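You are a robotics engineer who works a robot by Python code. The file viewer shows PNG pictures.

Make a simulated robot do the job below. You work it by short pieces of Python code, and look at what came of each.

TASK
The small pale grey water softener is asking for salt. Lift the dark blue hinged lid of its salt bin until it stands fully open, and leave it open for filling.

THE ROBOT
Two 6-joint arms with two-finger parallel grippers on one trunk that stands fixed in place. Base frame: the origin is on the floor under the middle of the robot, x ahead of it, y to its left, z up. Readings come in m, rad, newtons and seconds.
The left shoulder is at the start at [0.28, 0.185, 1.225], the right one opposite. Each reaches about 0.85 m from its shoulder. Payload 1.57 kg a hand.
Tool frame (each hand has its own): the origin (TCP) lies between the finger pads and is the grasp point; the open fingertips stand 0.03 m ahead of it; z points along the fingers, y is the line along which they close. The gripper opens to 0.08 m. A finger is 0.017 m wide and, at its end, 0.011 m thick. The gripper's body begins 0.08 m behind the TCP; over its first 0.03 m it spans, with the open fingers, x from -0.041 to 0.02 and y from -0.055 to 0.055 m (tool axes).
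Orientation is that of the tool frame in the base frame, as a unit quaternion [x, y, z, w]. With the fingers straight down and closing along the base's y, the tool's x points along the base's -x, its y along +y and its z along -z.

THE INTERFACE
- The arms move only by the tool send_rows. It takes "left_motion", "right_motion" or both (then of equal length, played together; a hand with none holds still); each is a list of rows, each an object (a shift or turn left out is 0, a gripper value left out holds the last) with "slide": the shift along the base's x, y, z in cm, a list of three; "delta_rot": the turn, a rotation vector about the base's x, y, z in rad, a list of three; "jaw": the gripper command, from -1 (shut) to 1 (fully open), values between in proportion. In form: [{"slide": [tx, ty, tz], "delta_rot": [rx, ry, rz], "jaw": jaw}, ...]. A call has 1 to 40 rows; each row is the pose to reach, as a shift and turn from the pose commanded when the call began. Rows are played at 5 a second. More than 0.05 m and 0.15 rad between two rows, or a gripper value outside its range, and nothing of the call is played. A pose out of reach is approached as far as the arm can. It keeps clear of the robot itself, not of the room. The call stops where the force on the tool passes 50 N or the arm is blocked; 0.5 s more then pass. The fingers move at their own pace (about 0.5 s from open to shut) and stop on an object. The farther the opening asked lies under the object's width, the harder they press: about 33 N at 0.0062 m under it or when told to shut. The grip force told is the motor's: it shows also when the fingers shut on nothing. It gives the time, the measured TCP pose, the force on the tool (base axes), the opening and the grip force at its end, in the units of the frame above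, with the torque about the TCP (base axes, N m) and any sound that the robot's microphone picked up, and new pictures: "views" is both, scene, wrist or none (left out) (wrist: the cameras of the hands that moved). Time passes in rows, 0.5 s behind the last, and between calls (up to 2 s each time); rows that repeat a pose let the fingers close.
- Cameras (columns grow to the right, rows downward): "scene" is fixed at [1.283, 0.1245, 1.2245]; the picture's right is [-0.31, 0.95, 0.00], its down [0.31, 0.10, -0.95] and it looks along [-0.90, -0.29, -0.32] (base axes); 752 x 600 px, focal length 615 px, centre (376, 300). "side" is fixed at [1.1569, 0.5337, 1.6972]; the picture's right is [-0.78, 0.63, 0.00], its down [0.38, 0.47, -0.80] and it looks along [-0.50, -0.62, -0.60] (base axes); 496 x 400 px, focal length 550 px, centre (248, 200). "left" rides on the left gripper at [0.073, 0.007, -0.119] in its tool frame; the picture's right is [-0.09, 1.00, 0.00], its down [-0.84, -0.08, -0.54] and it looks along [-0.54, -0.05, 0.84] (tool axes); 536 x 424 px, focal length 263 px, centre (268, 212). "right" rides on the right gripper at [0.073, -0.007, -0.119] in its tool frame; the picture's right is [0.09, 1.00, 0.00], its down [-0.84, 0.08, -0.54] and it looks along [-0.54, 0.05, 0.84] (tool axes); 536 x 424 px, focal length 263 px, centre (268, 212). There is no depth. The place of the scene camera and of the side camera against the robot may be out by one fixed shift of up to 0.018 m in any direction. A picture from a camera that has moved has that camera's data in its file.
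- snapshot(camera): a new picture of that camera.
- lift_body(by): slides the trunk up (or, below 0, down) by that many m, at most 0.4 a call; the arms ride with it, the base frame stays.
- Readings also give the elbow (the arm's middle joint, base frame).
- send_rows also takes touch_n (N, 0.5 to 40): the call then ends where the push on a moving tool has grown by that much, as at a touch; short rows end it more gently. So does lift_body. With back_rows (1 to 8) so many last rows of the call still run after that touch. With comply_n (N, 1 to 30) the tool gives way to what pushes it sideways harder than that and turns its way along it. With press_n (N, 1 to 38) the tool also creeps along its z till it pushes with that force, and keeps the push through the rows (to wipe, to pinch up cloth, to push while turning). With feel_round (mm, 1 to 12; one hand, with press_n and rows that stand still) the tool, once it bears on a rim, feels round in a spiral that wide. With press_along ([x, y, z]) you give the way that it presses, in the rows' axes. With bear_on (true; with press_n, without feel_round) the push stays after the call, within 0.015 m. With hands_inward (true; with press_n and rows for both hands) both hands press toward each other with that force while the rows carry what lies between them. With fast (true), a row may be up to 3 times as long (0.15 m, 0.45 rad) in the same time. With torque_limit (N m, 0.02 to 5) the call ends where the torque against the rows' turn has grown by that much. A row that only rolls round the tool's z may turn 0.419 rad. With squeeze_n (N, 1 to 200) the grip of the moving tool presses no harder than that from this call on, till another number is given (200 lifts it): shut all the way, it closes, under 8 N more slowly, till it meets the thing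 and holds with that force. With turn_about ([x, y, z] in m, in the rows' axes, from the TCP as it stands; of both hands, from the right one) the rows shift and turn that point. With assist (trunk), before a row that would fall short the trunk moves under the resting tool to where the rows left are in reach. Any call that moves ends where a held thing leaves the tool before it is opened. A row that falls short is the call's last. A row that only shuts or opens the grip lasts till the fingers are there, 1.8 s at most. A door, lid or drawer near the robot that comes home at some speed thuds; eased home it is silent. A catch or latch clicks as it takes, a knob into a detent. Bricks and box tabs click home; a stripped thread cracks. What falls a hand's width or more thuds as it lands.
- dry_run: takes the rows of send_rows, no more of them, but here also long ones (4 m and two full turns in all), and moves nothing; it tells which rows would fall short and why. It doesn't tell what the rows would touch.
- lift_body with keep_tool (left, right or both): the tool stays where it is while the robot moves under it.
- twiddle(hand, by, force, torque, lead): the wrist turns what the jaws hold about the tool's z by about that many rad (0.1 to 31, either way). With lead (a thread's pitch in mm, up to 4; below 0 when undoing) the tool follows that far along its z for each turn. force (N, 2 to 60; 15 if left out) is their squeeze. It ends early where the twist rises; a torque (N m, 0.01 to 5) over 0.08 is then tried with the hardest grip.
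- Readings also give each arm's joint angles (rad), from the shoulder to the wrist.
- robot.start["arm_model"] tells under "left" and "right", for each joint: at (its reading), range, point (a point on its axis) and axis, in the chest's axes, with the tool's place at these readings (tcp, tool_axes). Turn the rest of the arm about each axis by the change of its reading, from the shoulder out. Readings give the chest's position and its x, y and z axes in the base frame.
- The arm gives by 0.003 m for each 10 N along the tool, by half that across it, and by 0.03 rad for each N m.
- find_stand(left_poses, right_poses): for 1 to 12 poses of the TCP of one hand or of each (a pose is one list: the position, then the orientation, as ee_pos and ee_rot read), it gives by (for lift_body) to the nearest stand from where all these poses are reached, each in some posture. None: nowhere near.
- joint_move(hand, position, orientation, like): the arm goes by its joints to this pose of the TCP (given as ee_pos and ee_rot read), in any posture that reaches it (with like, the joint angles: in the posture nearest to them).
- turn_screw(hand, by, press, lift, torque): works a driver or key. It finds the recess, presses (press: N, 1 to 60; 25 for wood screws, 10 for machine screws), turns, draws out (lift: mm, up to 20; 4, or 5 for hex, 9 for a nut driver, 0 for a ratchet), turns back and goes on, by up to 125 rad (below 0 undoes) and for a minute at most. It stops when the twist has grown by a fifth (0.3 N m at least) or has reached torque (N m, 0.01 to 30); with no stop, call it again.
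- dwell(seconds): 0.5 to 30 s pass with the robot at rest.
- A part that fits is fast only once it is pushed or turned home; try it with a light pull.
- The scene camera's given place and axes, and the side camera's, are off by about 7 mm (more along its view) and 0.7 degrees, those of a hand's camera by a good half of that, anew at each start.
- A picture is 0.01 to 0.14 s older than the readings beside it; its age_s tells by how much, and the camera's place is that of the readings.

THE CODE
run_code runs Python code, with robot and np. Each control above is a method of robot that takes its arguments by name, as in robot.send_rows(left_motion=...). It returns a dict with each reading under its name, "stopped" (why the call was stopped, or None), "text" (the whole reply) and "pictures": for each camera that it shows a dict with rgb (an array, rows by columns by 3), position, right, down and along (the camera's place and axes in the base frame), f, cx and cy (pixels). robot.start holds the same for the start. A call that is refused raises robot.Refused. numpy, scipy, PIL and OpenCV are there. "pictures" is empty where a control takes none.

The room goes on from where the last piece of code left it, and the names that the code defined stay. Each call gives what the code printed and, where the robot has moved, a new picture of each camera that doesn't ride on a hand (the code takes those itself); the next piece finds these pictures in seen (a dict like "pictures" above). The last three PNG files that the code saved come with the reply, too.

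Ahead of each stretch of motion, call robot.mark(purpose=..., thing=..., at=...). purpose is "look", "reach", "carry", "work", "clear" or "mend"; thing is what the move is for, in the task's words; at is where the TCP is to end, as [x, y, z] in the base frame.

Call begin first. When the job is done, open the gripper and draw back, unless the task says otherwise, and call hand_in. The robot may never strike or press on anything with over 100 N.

Request:
begin()

```text
The code runs in /workdir/runs/start0.
time_s: 0.0
left_ee_pos: [0.5746, 0.1278, 1.2166]
left_ee_rot: [0.001, 1.0, 0.0, 0.0]
left_wrist_force: [0.1, 0.3, -0.2]
left_torque: [-0.02, -0.01, 0.05]
left_gripper_width: 0.0798
left_gripper_force: 0.1
left_joint angles: [-0.19, -0.021, 0.0, 2.101, 0.0, 1.061, 0.19]
left_elbow: [0.3073, 0.1809, 1.5531]
right_ee_pos: [0.5175, -0.357, 1.2453]
right_ee_rot: [0.0, 1.0, 0.0, 0.0]
right_wrist_force: [0.8, -0.3, 0.2]
right_torque: [-0.01, -0.01, -0.01]
right_gripper_width: 0.08
right_gripper_force: 0.1
right_joint angles: [0.628, -0.07, 0.0, 2.054, 0.0, 1.159, -0.628]
right_elbow: [0.2932, -0.1926, 1.5535]
trunk travel left (down, up): [-0.82, 0.17]
chest position: [0.2811, 0.0006, 1.2242]
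chest axes: [[1.0, 0.0, -0.0001], [0.0, 1.0, 0.0], [0.0001, 0.0, 1.0]]
at 0 s; pictures: scene, side
```

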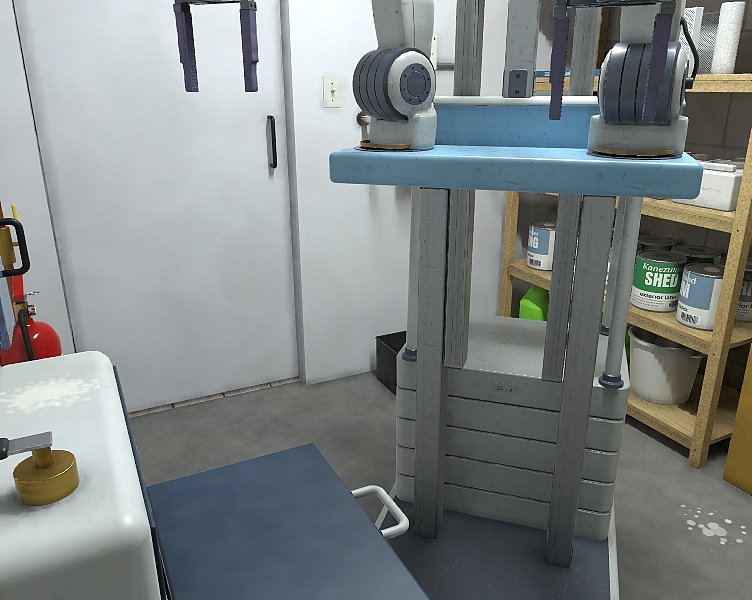

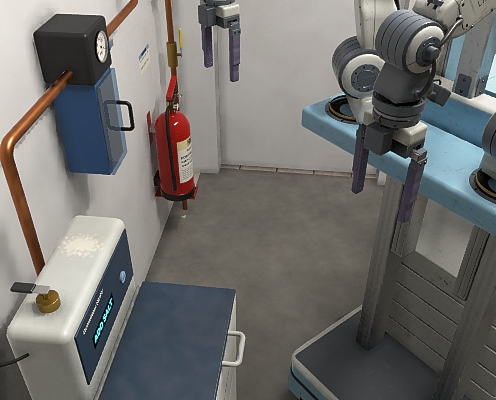

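```python
from PIL import Image
print(robot.start.keys())
print(robot.start['arm_model'])
P={}
for c in ['scene','side','left','right']:
    r=robot.snapshot(camera=c)
    p=r['pictures'][c]; P[c]=p
    print(c,{k:v for k,v in p.items() if k!='rgb'})
for c in ['left','right']:
    Image.fromarray(P[c]['rgb']).resize((1072,848),Image.LANCZOS).save(c+'.png')
Image.fromarray(P['side']['rgb']).resize((1488,1200),Image.LANCZOS).save('side.png')
```

```text
dict_keys(['stopped', 'text', 'time_s', 'left_ee_pos', 'left_ee_rot', 'left_wrist_force', 'left_torque', 'left_gripper_width', 'left_gripper_force', 'left_joint angles', 'left_elbow', 'right_ee_pos', 'right_ee_rot', 'right_wrist_force', 'right_torque', 'right_gripper_width', 'right_gripper_force', 'right_joint angles', 'right_elbow', 'trunk travel left (down, up)', 'chest position', 'chest axes', 'pictures', 'arm_model'])
{'left': {'at': [-0.19024, -0.02147, 0.0, 2.10155, 0.0, 1.06168, 0.19007], 'range': [[-1.95477, 1.95477], [-0.31416, 2.70526], [0.0, 0.0], [0.03491, 2.56563], [-2.86234, 2.86234], [-2.00713, 2.00713], [-3.00197, 3.00197]], 'point': [[-0.0001, 0.185, -0.0999], [-0.0001, 0.185, 0.0001], [-0.0022, 0.1854, 0.0987], [0.0278, 0.1797, 0.3294], [0.1248, 0.161, 0.3149], [0.2947, 0.1283, 0.2183], [0.2947, 0.1283, 0.1483]], 'axis': [[-0.0001, 0.0, 1.0], [0.1891, 0.982, 0.0], [0.0, 0.0, 0.0], [0.1891, 0.982, 0.0], [-0.8574, 0.1651, 0.4874], [0.1891, 0.982, 0.0], [0.0, 0.0, 1.0]], 'slides': [False, False, False, False, False, False, False], 'tcp': [0.2947, 0.1283, -0.0067], 'tool_axes': [[-1.0, 0.0001, 0.0], [0.0001, 1.0, 0.0], [0.0, 0.0, -1.0]]}, 'right': {'at': [0.62849, -0.07051, 0.0, 2.0539, -0.00017, 1.15803, -0.62849], 'range': [[-1.95477, 1.95477], [-0.31416, 2.70526], [0.0, 0.0], [0.03491, 2.56563], [-2.86234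, 2.86234], [-2.00713, 2.00713], [-3.00197, 3.00197]], 'point': [[-0.0001, -0.185, -0.0999], [-0.0001, -0.185, 0.0001], [-0.0057, -0.1809, 0.0985], [0.0098, -0.1922, 0.3304], [0.0904, -0.2508, 0.3255], [0.2372, -0.3575, 0.2461], [0.2372, -0.3575, 0.1761]], 'axis': [[0.0001, 0.0, -1.0], [0.588, 0.8089, 0.0], [0.0, 0.0, 0.0], [0.588, 0.8089, 0.0], [0.741, -0.5386, -0.401], [0.588, 0.8089, -0.0001], [0.0001, -0.0001, -1.0]], 'slides': [False, False, False, False, False, False, False], 'tcp': [0.2373, -0.3575, 0.0211], 'tool_axes': [[-1.0, 0.0, -0.0001], [0.0, 1.0, -0.0001], [0.0001, -0.0001, -1.0]]}}
scene {'position': array([1.283 , 0.1245, 1.2245]), 'right': array([-0.3071,  0.9517,  0.    ]), 'down': array([ 0.3084,  0.0995, -0.946 ]), 'along': array([-0.9003, -0.2906, -0.3241]), 'f': 615.3, 'cx': 376.0, 'cy': 300.0, 'age_s': 0.07}
side {'position': array([1.1569, 0.5337, 1.6972]), 'right': array([-0.7787,  0.6274,  0.    ]), 'down': array([ 0.3765,  0.4673, -0.7999]), 'along': array([-0.5019, -0.6229, -0.6001]), 'f': 549.5, 'cx': 248.0, 'cy': 200.0, 'age_s': 0.108}
left {'position': array([0.5017, 0.1358, 1.3373]), 'right': array([ 9.360e-02,  9.956e-01, -5.000e-04]), 'down': array([ 0.8369, -0.0783,  0.5416]), 'along': array([ 0.5392, -0.0511, -0.8406]), 'f': 262.9, 'cx': 268.0, 'cy': 212.0, 'age_s': 0.026}
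right {'position': array([ 0.4439, -0.3645,  1.3643]), 'right': array([-9.03e-02,  9.96e-01, -3.00e-04]), 'down': array([0.8371, 0.076 , 0.5418]), 'along': array([ 0.5396,  0.0487, -0.8405]), 'f': 262.9, 'cx': 268.0, 'cy': 212.0, 'age_s': 0.04}
at 0 s; pictures: left.png, right.png, side.png
```

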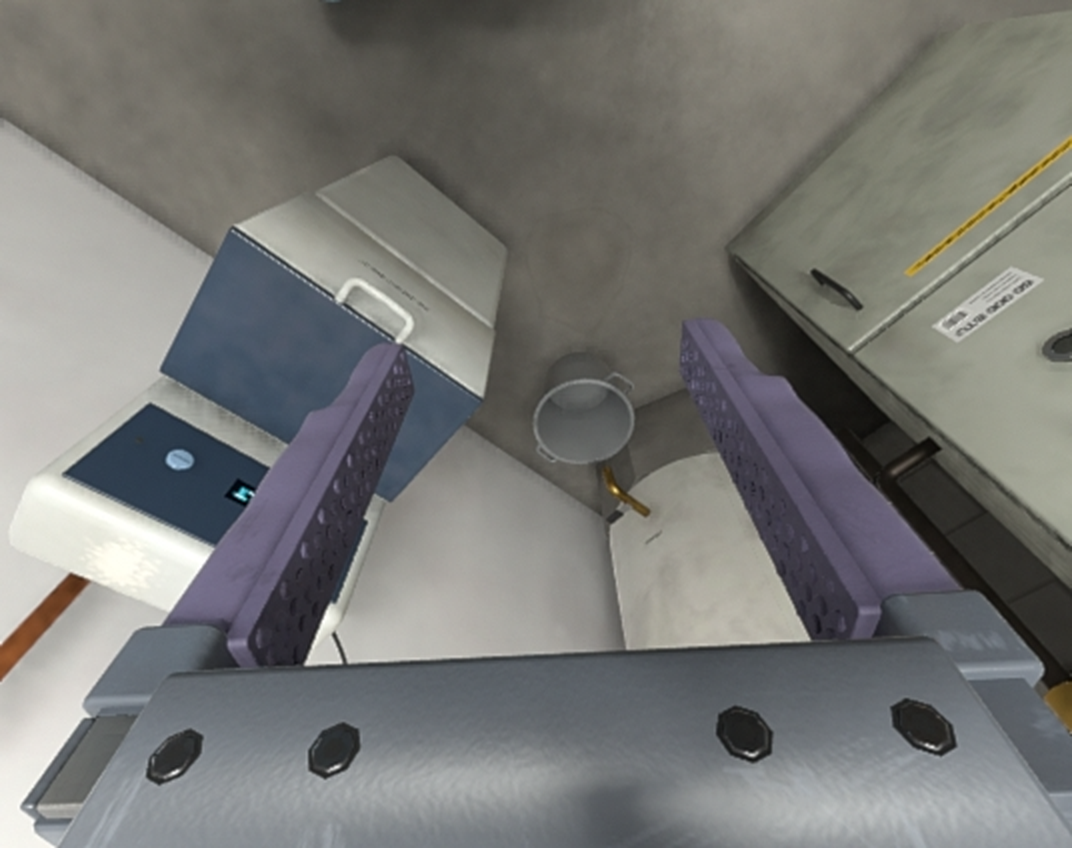

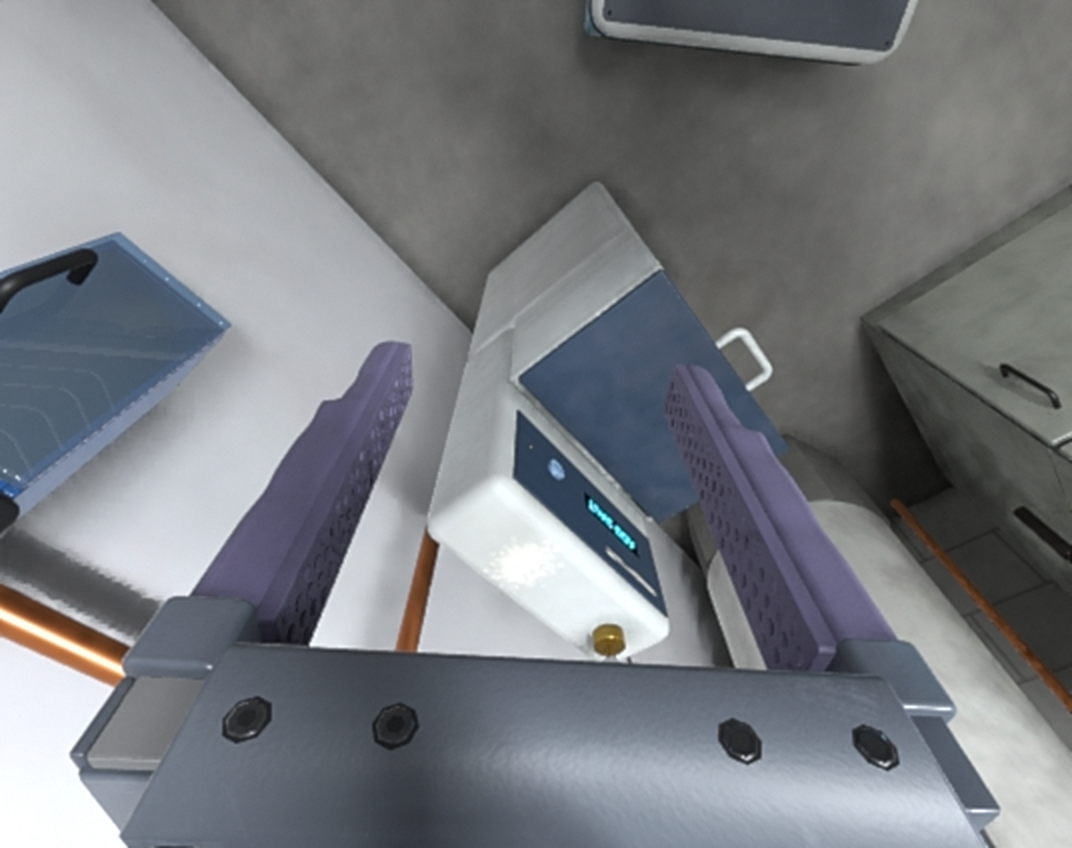

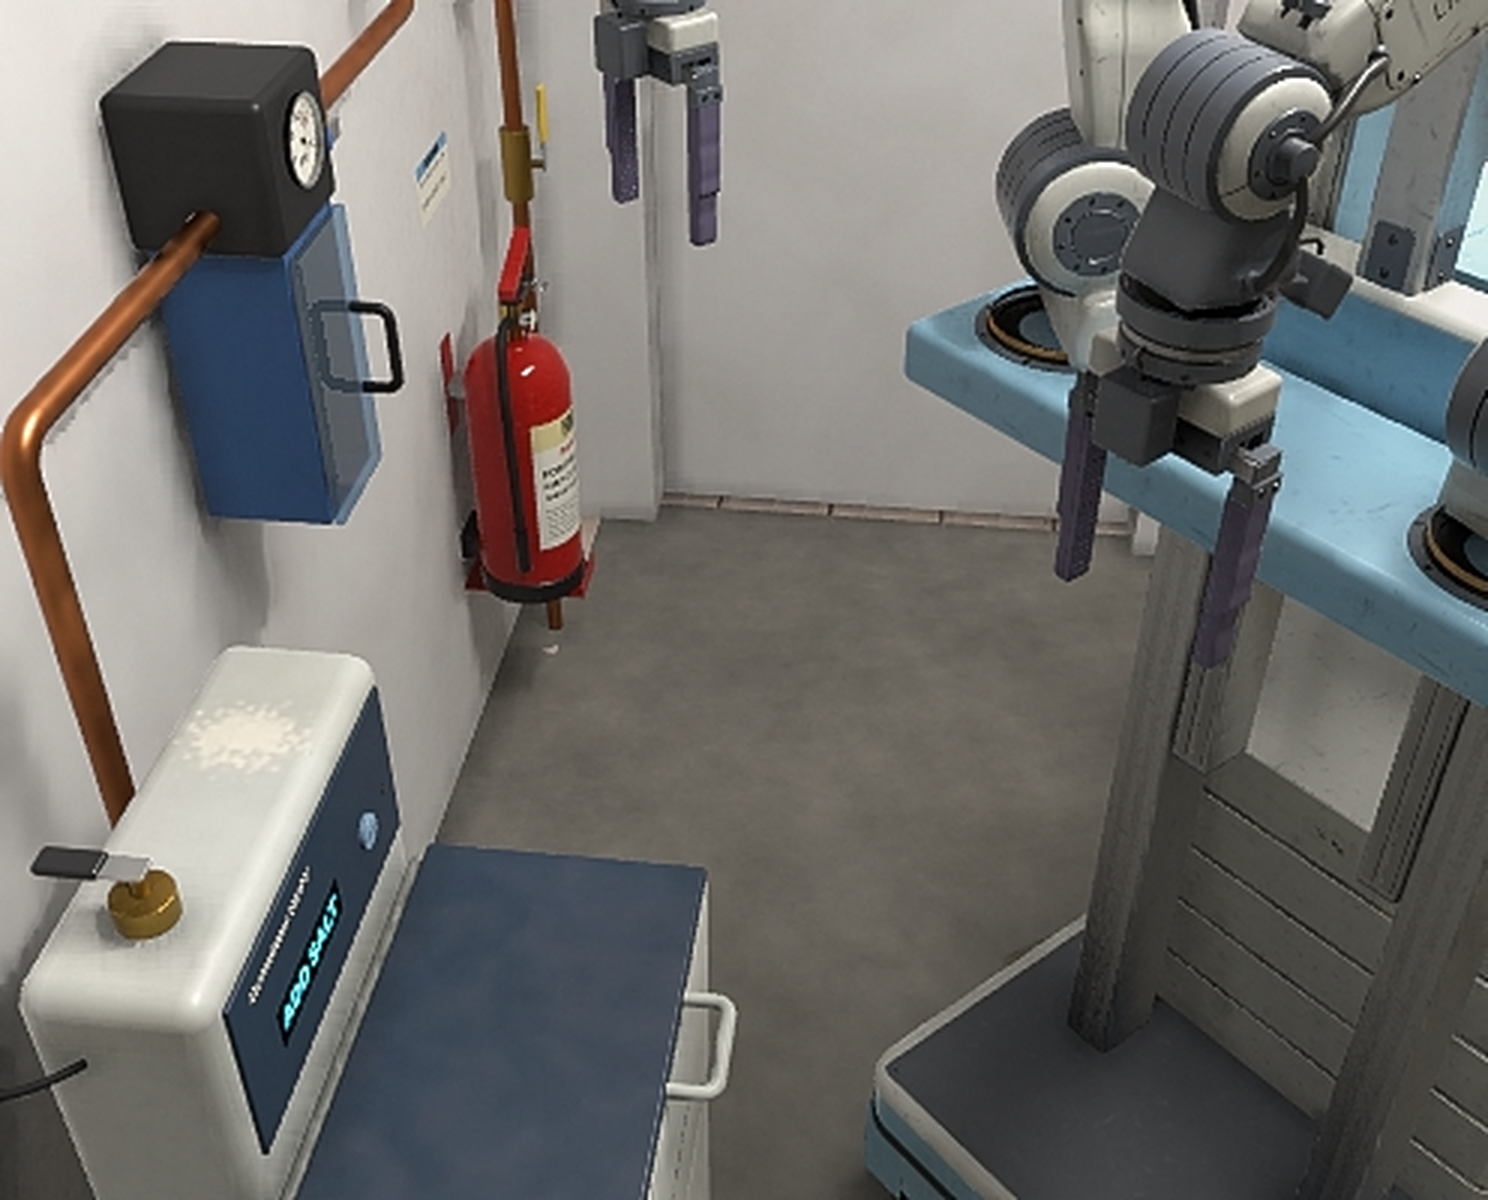

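```python
from PIL import ImageDraw
def crop(p,box,s,name,step=10):
    im=Image.fromarray(p['rgb']).crop(box)
    im=im.resize((im.width*s,im.height*s),Image.BICUBIC)
    d=ImageDraw.Draw(im)
    for x in range((box[0]//step+1)*step,box[2],step):
        X=(x-box[0])*s; d.line([(X,0),(X,8)],fill='yellow'); d.text((X+2,8),str(x),fill='yellow')
    for y in range((box[1]//step+1)*step,box[3],step):
        Y=(y-box[1])*s; d.line([(0,Y),(8,Y)],fill='yellow'); d.text((10,Y-4),str(y),fill='yellow')
    if name: im.save(name)
    return im
def ray(p,u,v):
    d=p['along']+p['right']*(u-p['cx'])/p['f']+p['down']*(v-p['cy'])/p['f']
    return np.array(p['position']),d/np.linalg.norm(d)
def proj(p,X):
    d=np.array(X)-p['position']; z=d@p['along']
    return np.array([p['cx']+p['f']*(d@p['right'])/z,p['cy']+p['f']*(d@p['down'])/z])
def tri(obs):
    A=np.zeros((3,3));b=np.zeros(3)
    for p,u,v in obs:
        o,d=ray(p,u,v); M=np.eye(3)-np.outer(d,d); A+=M;b+=M@o
    X=np.linalg.solve(A,b)
    return X,[np.round(proj(p,X)-[u,v],1) for p,u,v in obs]
S,D,L,R=P['scene'],P['side'],P['left'],P['right']
print('A',tri([(S,312,443),(D,706/3,868/3),(L,233/2,228/2),(R,331,135.5)]))
print('B',tri([(D,430/3,845/3),(L,161/2,370/2),(R,259,189)]))
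print('C',tri([(L,241,199.5),(R,394,225.5)]))
print('D',tri([(L,194,251),(R,327.5,260.5)]))
a=crop(S,(330,465,430,555),7,None);b=crop(D,(185,305,285,395),7,None);c=crop(L,(140,110,240,200),7,None);d=crop(R,(320,140,420,230),7,None)
im=Image.new('RGB',(1400,1260));im.paste(a,(0,0));im.paste(b,(700,0));im.paste(c,(0,630));im.paste(d,(700,630));im.save('h.png')
crop(S,(0,330,450,600),3,'s.png',50)
crop(R,(200,80,420,340),5,'r.png',20)
```

```text
A (array([ 0.6045593, -0.196079 ,  0.7540777]), [array([-5.5,  3.5]), array([ 0.9, -2.4]), array([1.8, 2.8]), array([ 3.4, -2.8])])
B (array([ 0.7626386 , -0.35892295,  0.74760855]), [array([-0.4, -1.1]), array([1.6, 2.3]), array([ 0.2, -2.5])])
C (array([0.84140602, 0.03322934, 0.75167371]), [array([-0. ,  2.9]), array([ 0.5, -2.6])])
D (array([ 0.99379373, -0.12806086,  0.75500693]), [array([-0. ,  1.1]), array([ 0.1, -1. ])])
at 0 s; pictures: h.png, s.png, r.png
```

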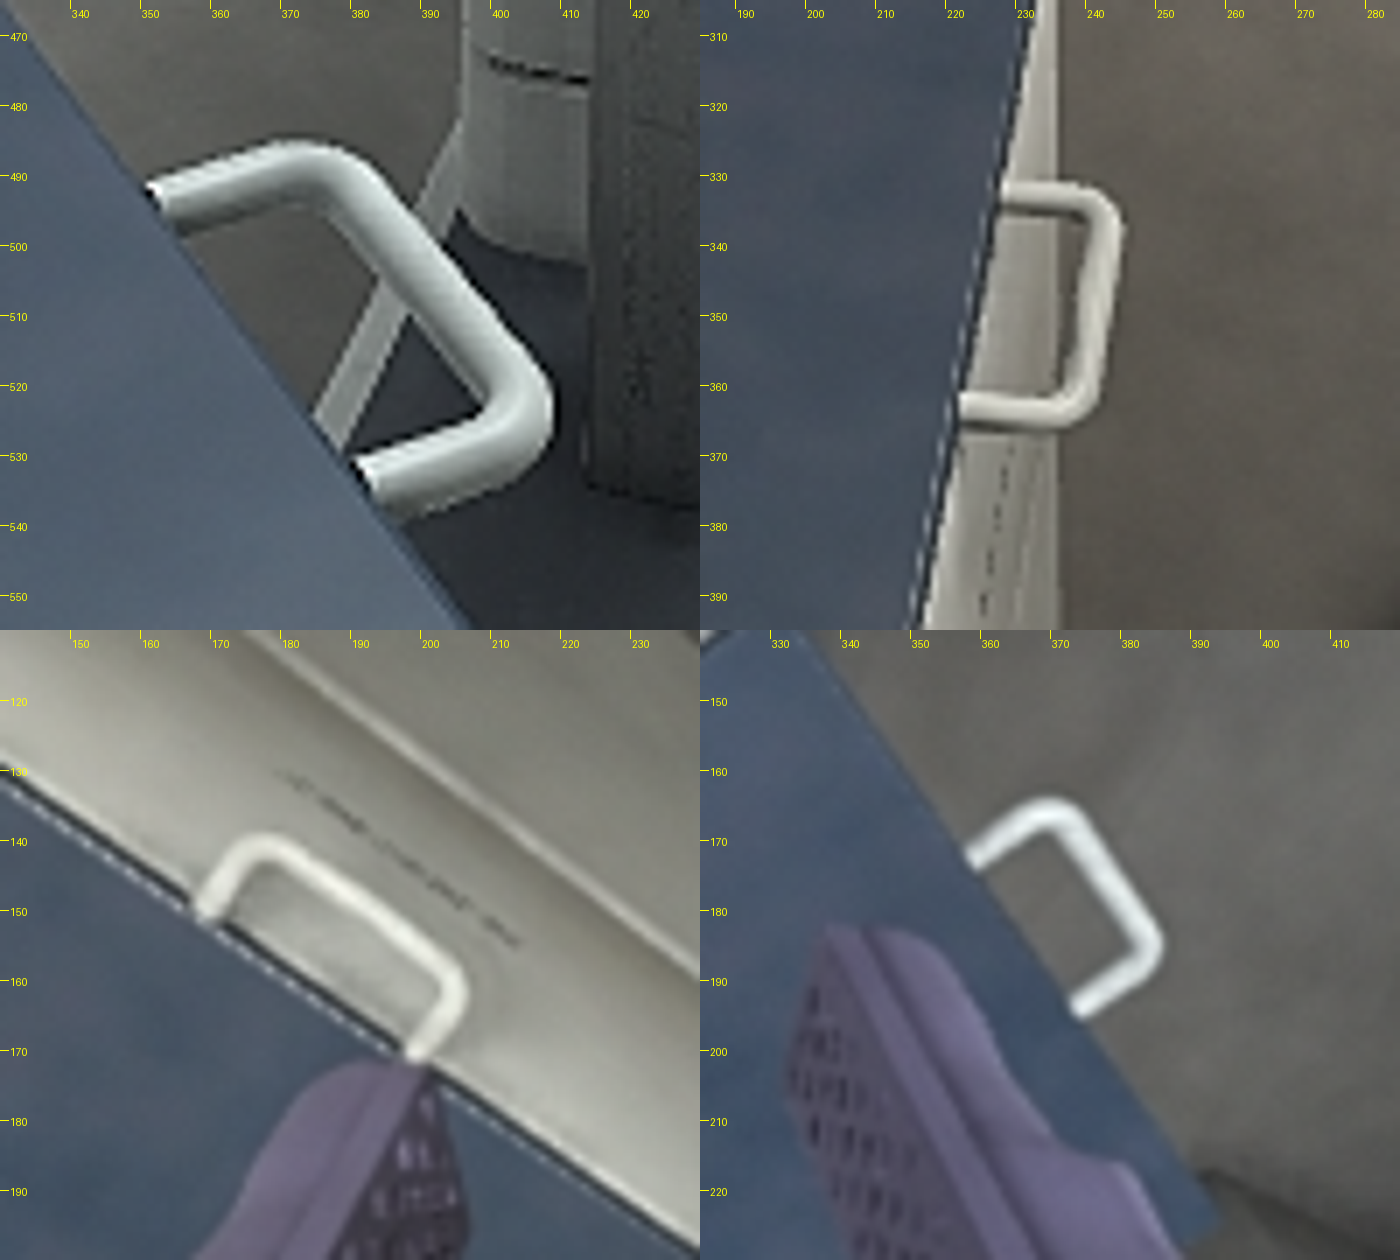

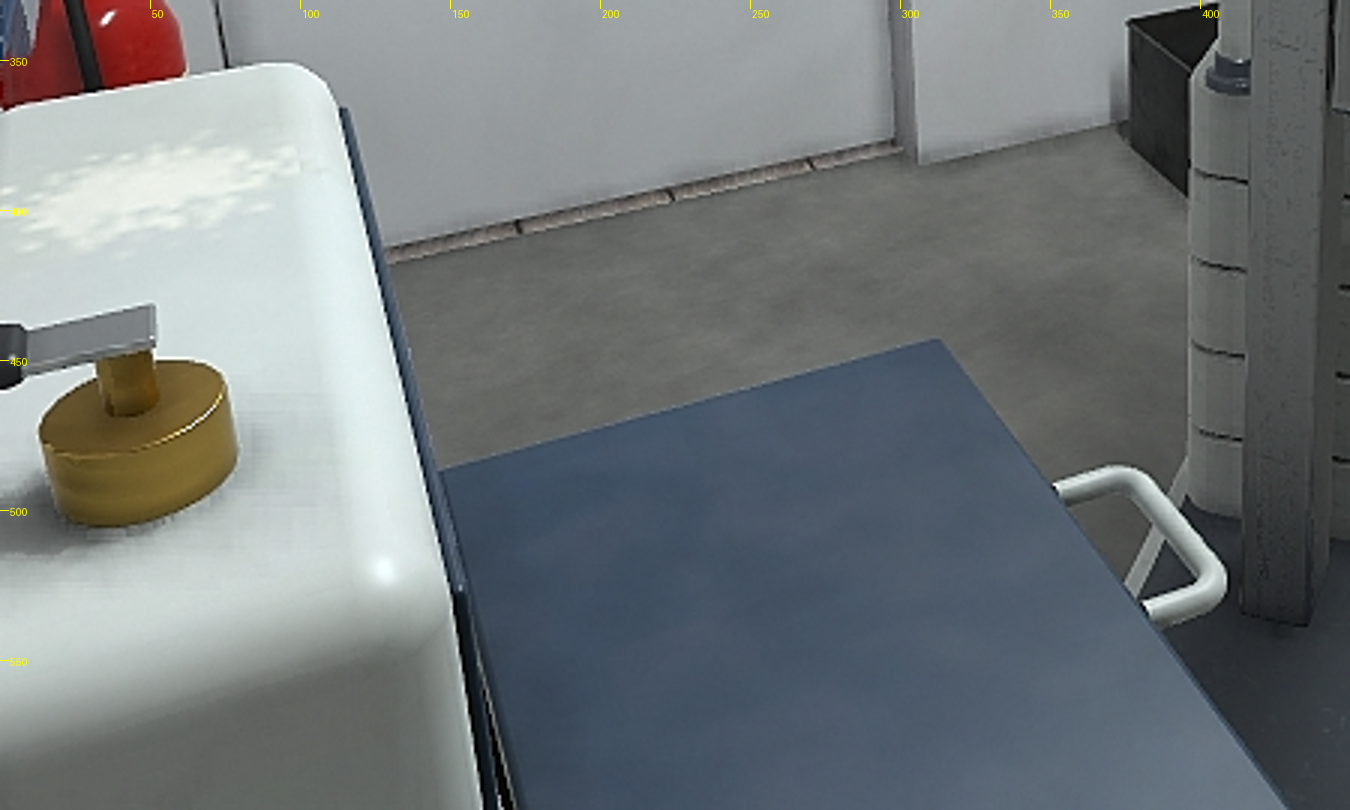

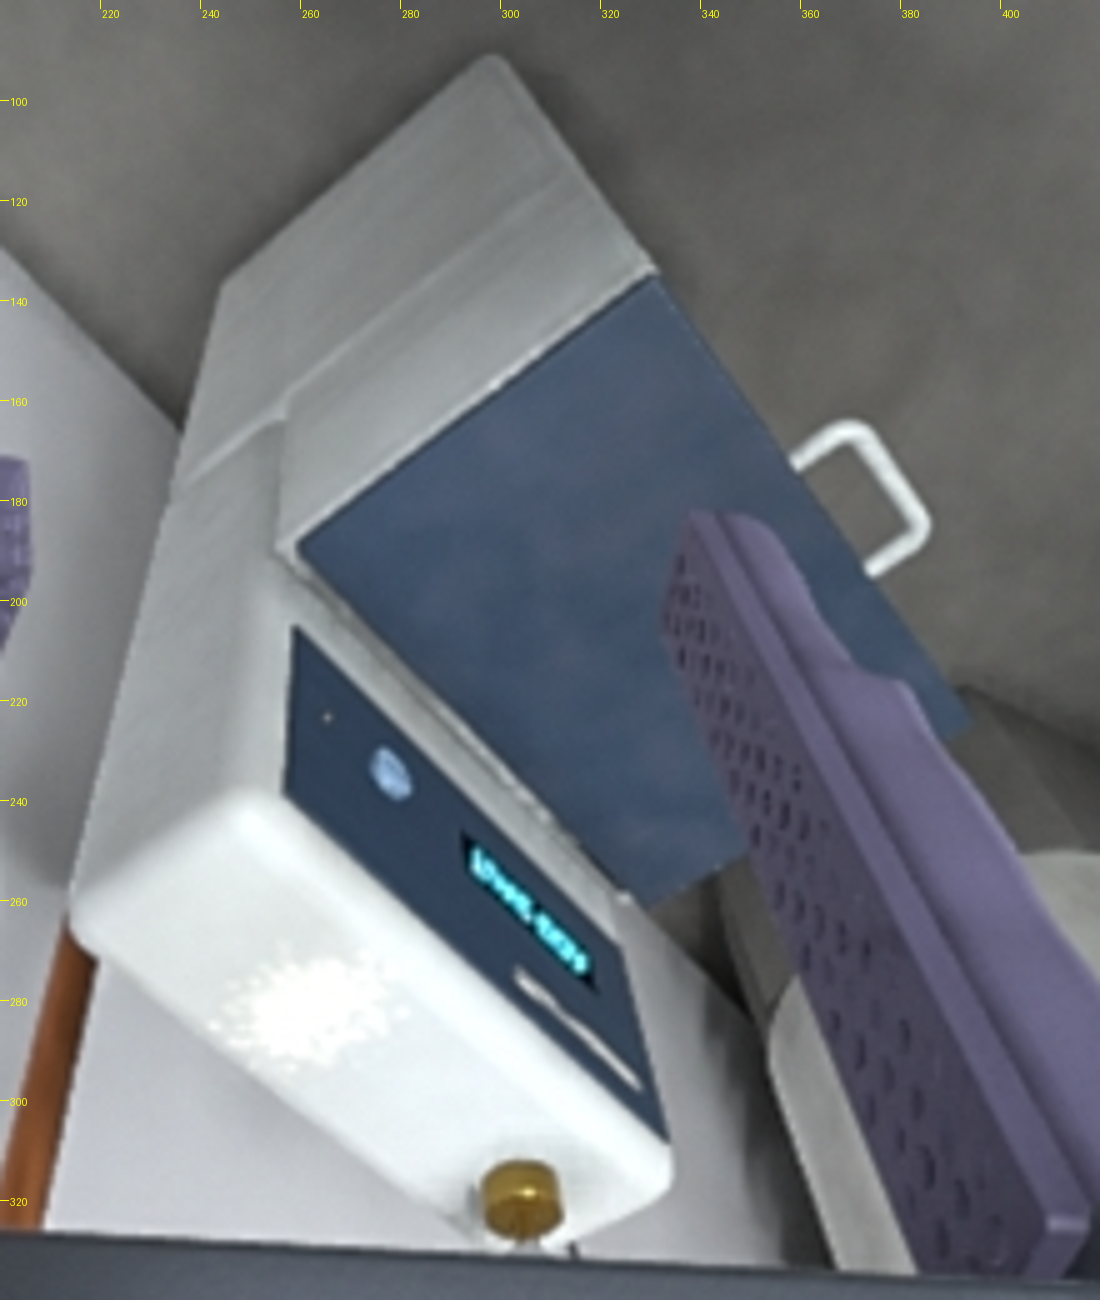

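```python
from scipy.optimize import least_squares
from scipy.spatial.transform import Rotation as Rot
st=robot.start
def adj(p,e):
    Rm=Rot.from_rotvec(e[3:]).as_matrix(); q=dict(p)
    q['position']=p['position']+e[:3]
    for k in ['right','down','along']: q[k]=Rm@p[k]
    return q
def model(m):
    cx,cy,cz,yaw,W,Dp,hw,hd,hz=m
    a=np.array([np.cos(yaw),np.sin(yaw),0]); n=np.array([-a[1],a[0],0]); c=np.array([cx,cy,cz]); z=np.array([0,0,1.])
    return dict(A=c-a*W/2,C=c+a*W/2,B=c-a*W/2-n*Dp,D=c+a*W/2-n*Dp,r1=c-a*hw+z*hz,r2=c+a*hw+z*hz,h1=c-a*hw+n*hd+z*hz,h2=c+a*hw+n*hd+z*hz)
fix={}
for h in ['left','right']:
    Rm=Rot.from_quat(st[h+'_ee_rot']).as_matrix()
    for s in (-1,1): fix[h+str(s)]=np.array(st[h+'_ee_pos'])+Rm@[0,s*0.0455,0.03]
obs=[('scene','A',313,443),('side','A',235.3,289.3),('left','A',116.5,114),('right','A',331,134.5),
('side','B',143.3,281.7),('left','B',80.5,185),('right','B',259.3,189),
('left','C',241,199.5),('right','C',394.5,224.5),('left','D',194,251),('right','D',329,262),
('scene','r1',353.2,494.7),('side','r1',228,332.5),('left','r1',169.2,150.5),('right','r1',358.5,172.7),
('scene','r2',383.5,535),('side','r2',221.7,363),('left','r2',198.8,170.5),('right','r2',373.7,194.3),
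('scene','h1',377,487),('side','h1',243.5,333.5),('left','h1',176,138.7),('right','h1',370,164),
('scene','h2',409,526),('side','h2',239.5,364.5),('left','h2',207,160),('right','h2',386,186),
('scene','right-1',191.5,92),('scene','right1',251,91.5),('scene','left-1',555.5,120),('scene','left1',660,125),
('side','right-1',208.3,66),('side','right1',234.7,80.5),('side','left-1',357,191.5),('side','left1',403,221)]
cams=['scene','side','left','right']
def res(x):
    pts=model(x[:9]); pts.update(fix); r=[]
    Q={c:adj(P[c],x[9+6*i:15+6*i]) for i,c in enumerate(cams)}
    for c,k,u,v in obs: r+=list((proj(Q[c],pts[k])-[u,v])/(1.5 if k in fix else 0.8))
    for i,c in enumerate(cams):
        sp,sr=(0.008,0.009) if i<2 else (0.003,0.006)
        r+=list(x[9+6*i:12+6*i]/sp)+list(x[12+6*i:15+6*i]/sr)
    return np.array(r)
x0=np.r_[0.72,-0.08,0.752,0.78,0.33,0.225,0.04,0.04,-0.005,np.zeros(24)]
sol=least_squares(res,x0); x=sol.x
np.set_printoptions(precision=4,suppress=True,linewidth=150)
print(x[:9]); print(np.sqrt(np.diag(np.linalg.inv(sol.jac.T@sol.jac)))[:9]); print(x[9:].reshape(4,6)); print(np.round(sol.fun,1))
Q={c:adj(P[c],x[9+6*i:15+6*i]) for i,c in enumerate(cams)}
pts=model(x[:9]); print(pts)
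yaw=x[3]; a=np.array([np.cos(yaw),np.sin(yaw),0]); n=np.array([-a[1],a[0],0]); c0=x[:3].copy(); Z=np.array([0,0,1.])
def loc(X): d=X-c0; return np.array([d@a,d@n,d[2]])
for nm,o in dict(panelTfar=[(Q['scene'],115,366),(Q['side'],125,228.5),(Q['right'],257,238.5),(Q['left'],31.5,237.5)],
 panelBfar=[(Q['side'],133.3,275),(Q['right'],258.8,205),(Q['left'],75.5,201)],
 panelTnear=[(Q['scene'],153,527),(Q['side'],74.5,337.5),(Q['right'],333.5,308)],
 button=[(Q['side'],122.7,277),(Q['right'],278,234.5),(Q['left'],90,230)],
 valve=[(Q['scene'],44,464),(Q['side'],48,298)]).items():
    X,e=tri(o); print(nm,X,loc(X),e)
crop(L,(0,60,270,330),5,'l.png',20)
crop(D,(60,250,260,400),7,'d.png',20)
crop(S,(100,440,260,600),7,'s.png',20)
```

```text
[ 0.7188 -0.0844  0.7585  0.789   0.3293  0.2206  0.0397  0.0338 -0.0019]
[0.0024 0.0019 0.0029 0.0041 0.0021 0.0016 0.0005 0.0007 0.0013]
[[-0.0092 -0.0158 -0.0033  0.0024 -0.0035  0.0058]
 [-0.0112 -0.0112 -0.0078 -0.0012  0.0072  0.0073]
 [ 0.0018 -0.0015  0.0014 -0.0044 -0.0013  0.0064]
 [-0.0012  0.0011 -0.0004  0.0014  0.0056  0.0009]]
[ 1.2 -0.2  0.2  0.3 -0.7 -0.1  0.6 -0.1 -0.5  0.   0.   0.3 -0.3  0.4 -0.4  0.6  0.6 -0.4  1.7 -0.9 -0.4 -0.5 -1.1  0.2 -0.  -0.6 -0.2 -0.5 -0.1
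 -0.3 -0.8  0.5  1.  -0.5  0.   0.2 -0.2 -0.5  0.4  0.1  0.1 -0.   0.4  0.2  0.7  0.4  0.8  0.  -0.7 -0.3 -0.7  0.5 -0.7  0.6  0.1 -0.8  0.4 -0.3
  3.1  1.  -4.1 -1.2 -0.1  1.  -0.5  0.8  0.1  0.4  0.3 -0.2 -1.2 -2.  -0.4  0.3 -0.4  0.6 -1.4 -1.4 -1.  -0.1  0.8  0.8  0.6 -0.5  0.5 -0.7 -0.2
  1.1 -0.4  0.4 -0.1  0.2  0.9  0.2]
{'A': array([ 0.6028, -0.2012,  0.7585]), 'C': array([0.8348, 0.0324, 0.7585]), 'B': array([ 0.7594, -0.3567,  0.7585]), 'D': array([ 0.9914, -0.123 ,  0.7585]), 'r1': array([ 0.6908, -0.1126,  0.7566]), 'r2': array([ 0.7468, -0.0562,  0.7566]), 'h1': array([ 0.6668, -0.0888,  0.7566]), 'h2': array([ 0.7228, -0.0324,  0.7566])}
panelTfar [ 0.7823 -0.3546  0.9344] [-0.147  -0.2354  0.1758] [array([-1.7, -1.8]), array([0.1, 0.1]), array([-0.1,  0.1]), array([ 1.4, -0.9])]
panelBfar [ 0.782  -0.3543  0.7977] [-0.147  -0.235   0.0392] [array([-0.4, -0.5]), array([ 0.1, -0.4]), array([0.6, 0.1])]
panelTnear [ 0.9902 -0.1462  0.933 ] [ 0.1474 -0.2362  0.1745] [array([-0.2,  1.7]), array([ 1. , -0.3]), array([-0.2,  0.5])]
button [ 0.8267 -0.3035  0.8575] [-0.0794 -0.231   0.099 ] [array([-0.1, -0.5]), array([-0.2,  0.3]), array([ 0.6, -0.5])]
valve [ 1.0001 -0.2211  0.9749] [ 0.1012 -0.2959  0.2164] [array([0.9, 0.6]), array([-0.3, -0.3])]
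at 0 s; pictures: l.png, d.png, s.png
```

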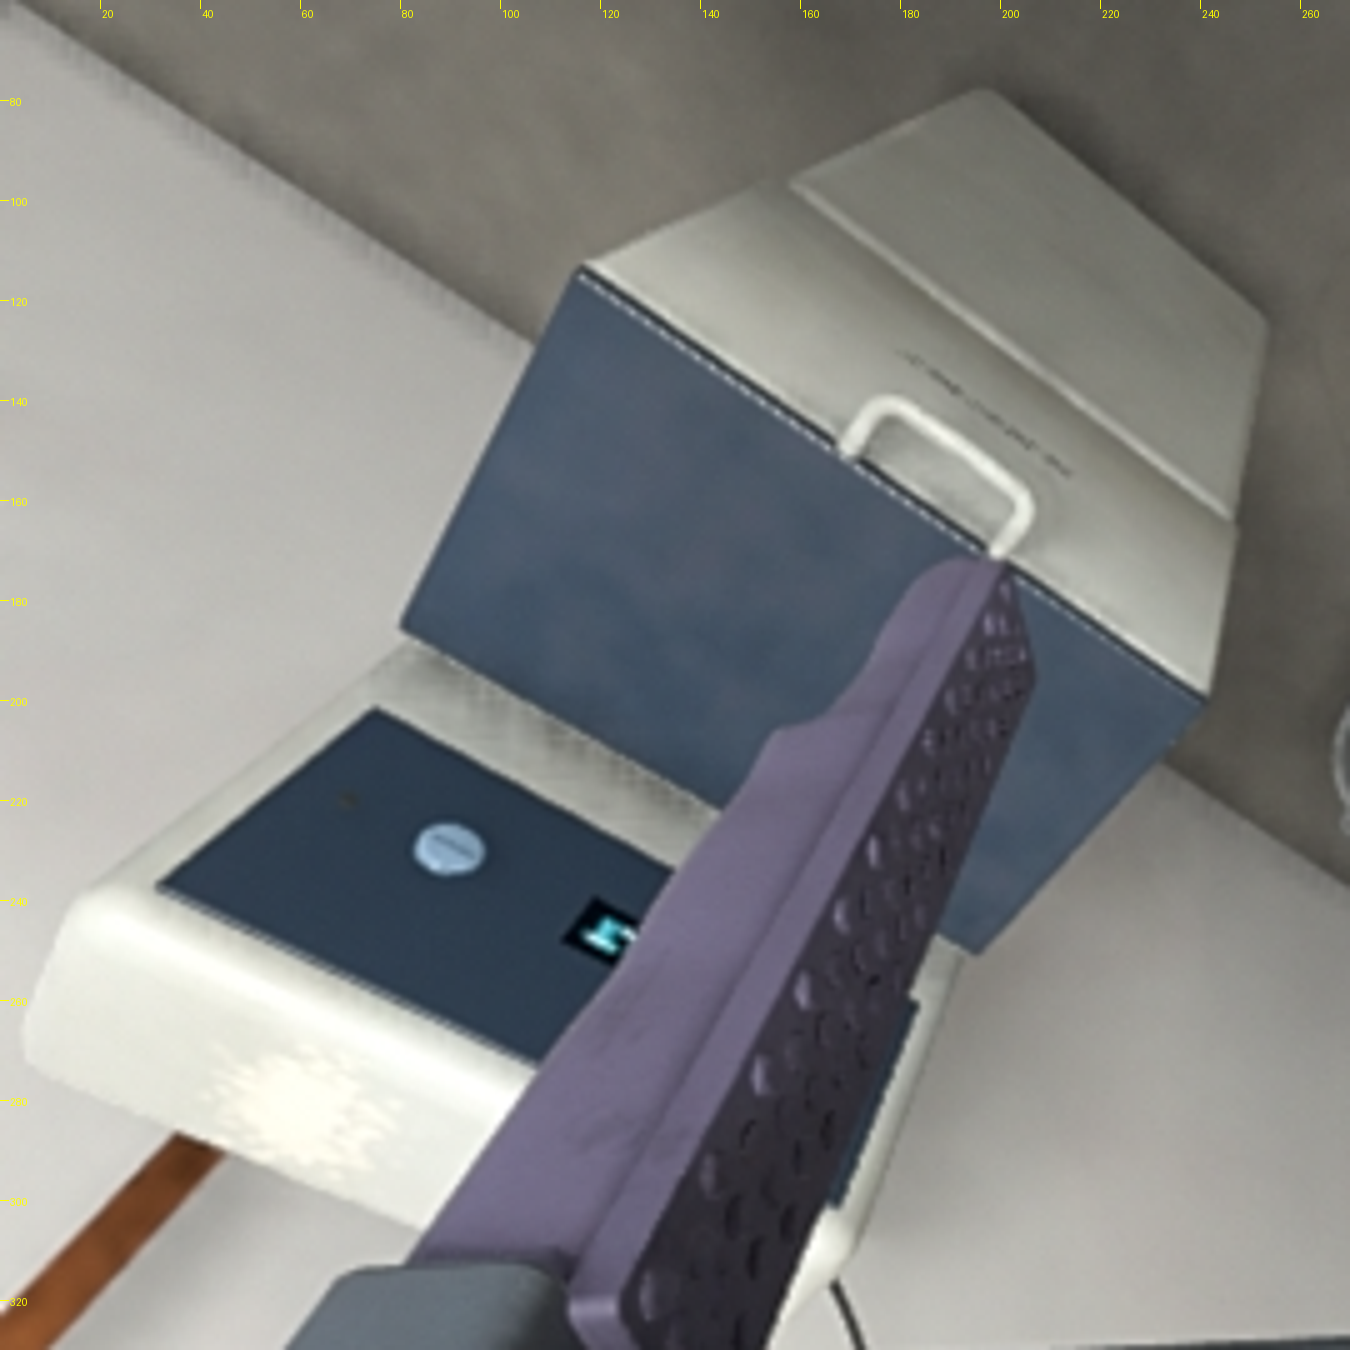

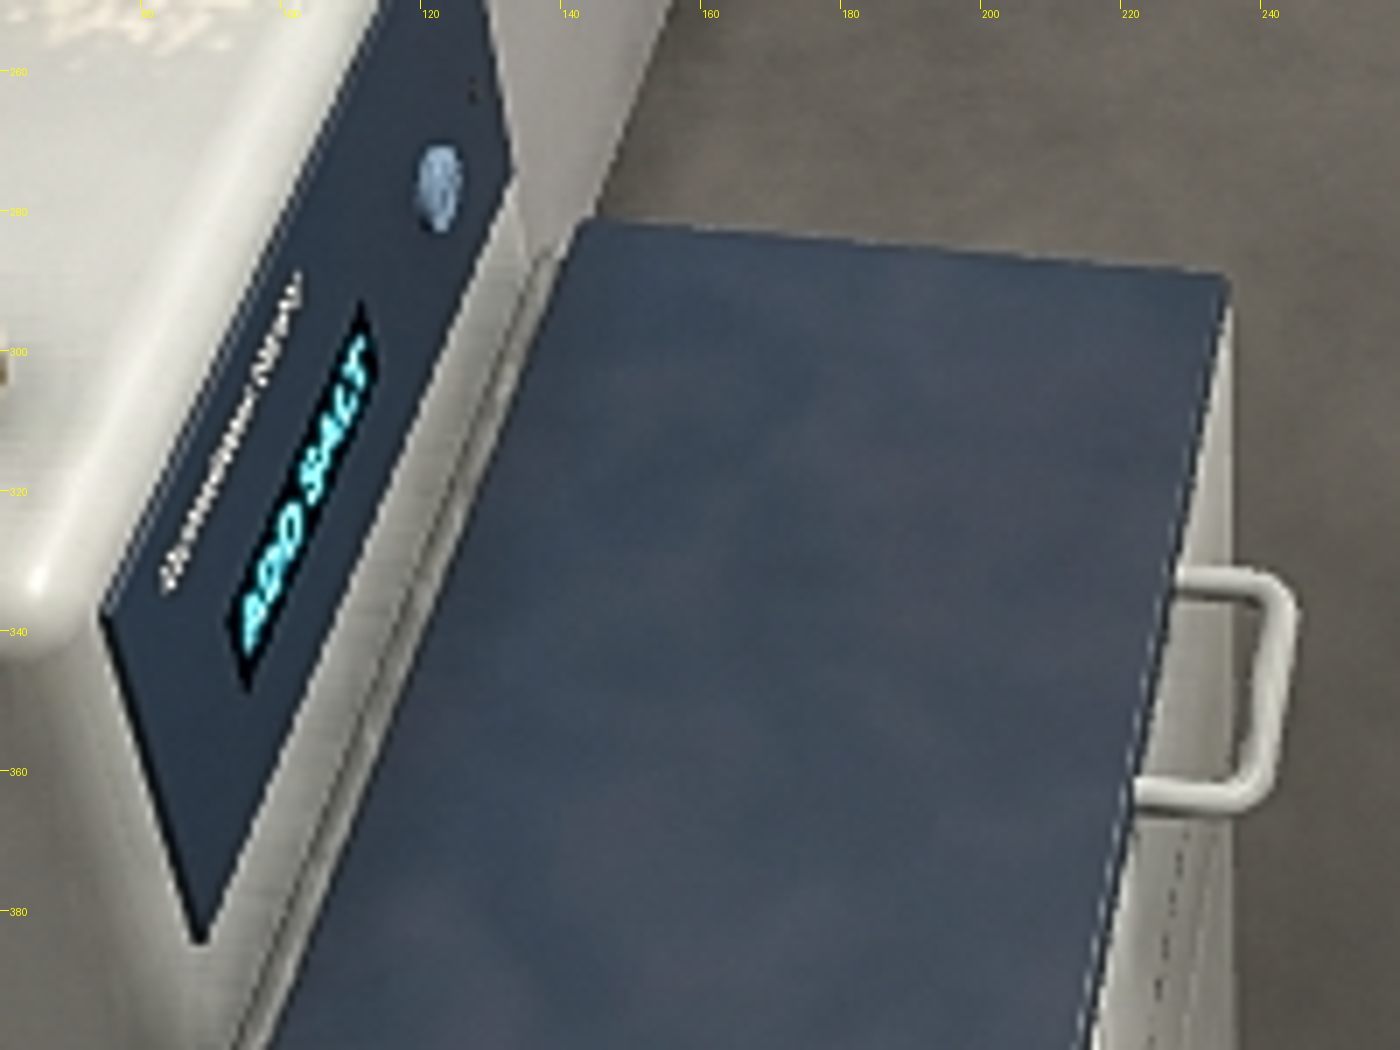

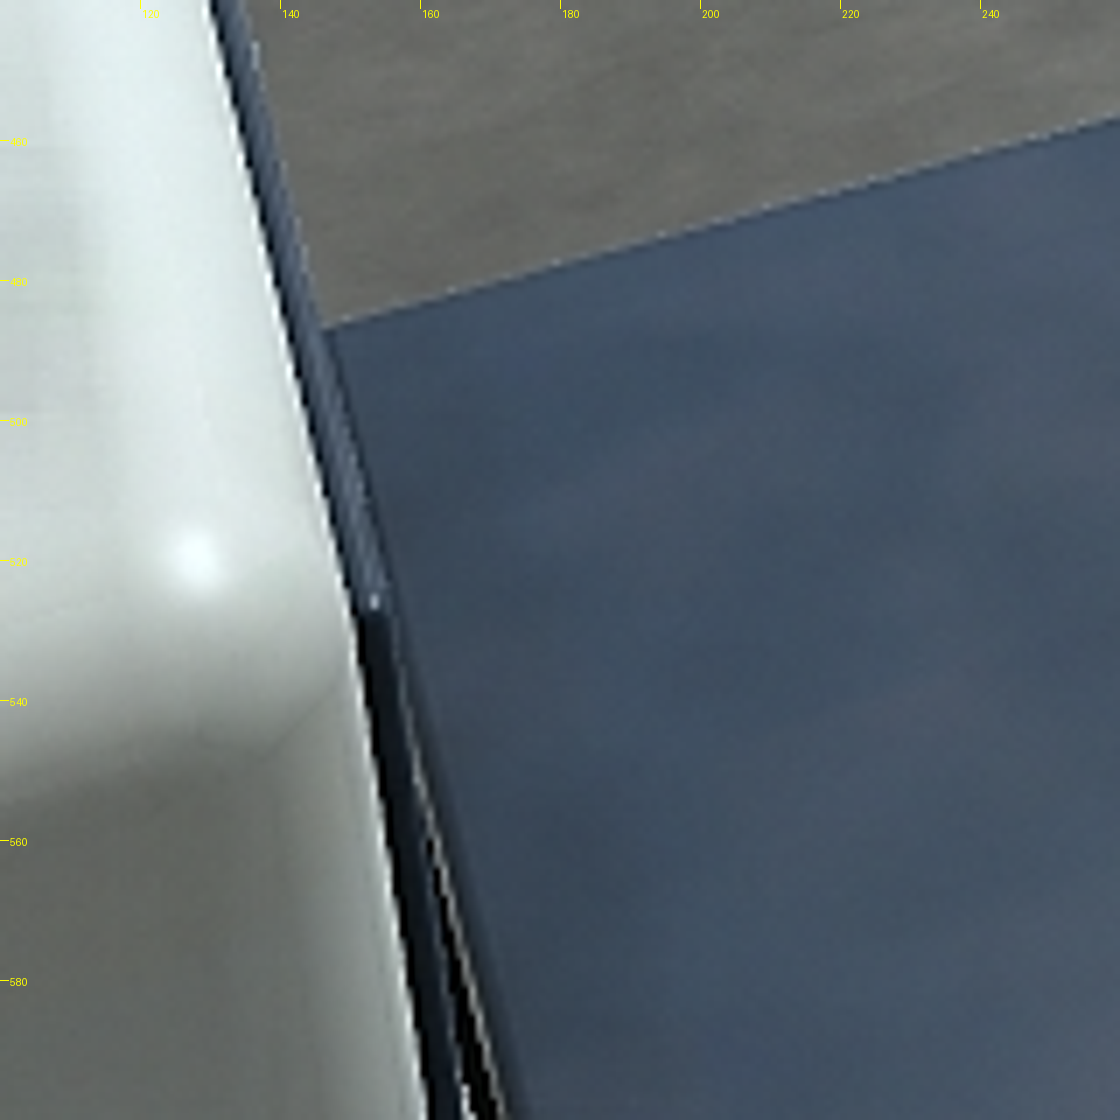

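```python
M=st['arm_model']['left']
def fk(q,chest=np.array(st['chest position'])):
    T=np.eye(4); pts_=[]
    for i in range(7):
        ax=np.array(M['axis'][i]); p=np.array(M['point'][i])
        pts_.append((T@np.r_[p,1])[:3]+chest)
        if np.linalg.norm(ax)<.5: continue
        Ri=Rot.from_rotvec(ax/np.linalg.norm(ax)*(q[i]-M['at'][i])).as_matrix()
        Ti=np.eye(4);Ti[:3,:3]=Ri;Ti[:3,3]=p-Ri@p; T=T@Ti
    return (T@np.r_[M['tcp'],1])[:3]+chest, T[:3,:3]@np.array(M['tool_axes']).T, pts_
def ik(p,Rm,q0):
    def f(q):
        P_,R_,_=fk(q); return np.r_[P_-p,0.3*Rot.from_matrix(R_@Rm.T).as_rotvec(),q[2],1e-4*(q-q0)]
    s=least_squares(f,q0); return s.x,np.linalg.norm(s.fun[:6])
def toolR(pitch,sg):
    z=-n*np.cos(pitch)-Z*np.sin(pitch); xx=sg*a; return np.c_[xx,np.cross(z,xx),z]
bar=(pts['h1']+pts['h2'])/2; hinge=c0-n*x[5]-Z*0.003
def barAt(th): 
    return hinge+Rot.from_rotvec(a*th).apply(bar-hinge)
print(bar,barAt(np.pi/2))
for sg in (1,-1):
    print('sg',sg)
    q=np.array([-0.3,1.7,0,1.3,0,-1.3,sg*1.5])
    Rm=toolR(np.radians(15),sg)
    q,e=ik(bar-Rm[:,2]*0.085,Rm,q); print('pre',q,round(e,4),fk(q)[2][3],fk(q)[2][5])
    qs=np.array(st['left_joint angles'])
    print(np.array([fk(qs+(q-qs)*t)[0] for t in np.linspace(0,1,9)]))
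    for th in range(0,100,15):
        Rm=toolR(np.radians(15+17*th/90),sg)
        q,e=ik(barAt(np.radians(th))-Rm[:,2]*0.013,Rm,q); print(th,q,round(e,4))
```

```text
[ 0.6948 -0.0606  0.7566] [ 0.8761 -0.2406  1.01  ]
sg 1
pre [-0.1737  1.8142 -0.      1.818  -0.5917 -1.7164  4.4369] 0.0 [0.5867 0.132  1.1107] [0.4823 0.1504 0.8369]
[[ 0.5761  0.1289  1.2175]
 [ 0.659   0.1248  1.155 ]
 [ 0.7252  0.1142  1.0873]
 [ 0.77    0.0957  1.0167]
 [ 0.7901  0.0706  0.9472]
 [ 0.784   0.0426  0.8837]
 [ 0.7532  0.0171  0.8318]
 [ 0.702   0.0001  0.7961]
 [ 0.6366 -0.0028  0.7786]]
0 [-0.3245  1.8217  0.      1.5953 -0.4406 -1.5573  4.592 ] 0.0
15 [-0.3442  1.5849  0.      1.858  -0.4155 -1.534   4.5862] 0.0
30 [-0.3856  1.3546  0.      1.997  -0.3748 -1.4047  4.6307] 0.0
45 [-0.4361  1.1591  0.      2.0041 -0.3426 -1.1808  4.7045] 0.0
60 [-0.4852  1.0438  0.      1.8803 -0.3398 -0.9043  4.7927] 0.0
75 [-0.5274  1.0348 -0.      1.6386 -0.3904 -0.6157  4.9104] 0.0
90 [-0.5613  1.138  -0.      1.2751 -0.6116 -0.329   5.18  ] 0.0
sg -1
pre [-0.1737  1.8142  0.      1.818  -0.5917 -1.7164  1.2953] 0.0 [0.5867 0.132  1.1107] [0.4823 0.1504 0.8369]
[[ 0.5761  0.1289  1.2175]
 [ 0.659   0.1248  1.155 ]
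 [ 0.7252  0.1142  1.0873]
 [ 0.77    0.0957  1.0167]
 [ 0.7901  0.0706  0.9472]
 [ 0.784   0.0426  0.8837]
 [ 0.7532  0.0171  0.8318]
 [ 0.702   0.0001  0.7961]
 [ 0.6366 -0.0028  0.7786]]
0 [-0.3245  1.8217  0.      1.5953 -0.4406 -1.5573  1.4504] 0.0
15 [-0.3442  1.5849 -0.      1.858  -0.4155 -1.534   1.4446] 0.0
30 [-0.3856  1.3546 -0.      1.997  -0.3748 -1.4047  1.4891] 0.0
45 [-0.4361  1.1591  0.      2.0041 -0.3426 -1.1808  1.5629] 0.0
60 [-0.4852  1.0438 -0.      1.8803 -0.3398 -0.9043  1.6512] 0.0
75 [-0.5274  1.0348  0.      1.6386 -0.3904 -0.6157  1.7688] 0.0
90 [-0.5613  1.138  -0.      1.2751 -0.6116 -0.329   2.0384] 0.0
at 0 s; pictures: none, as the robot has not moved
```

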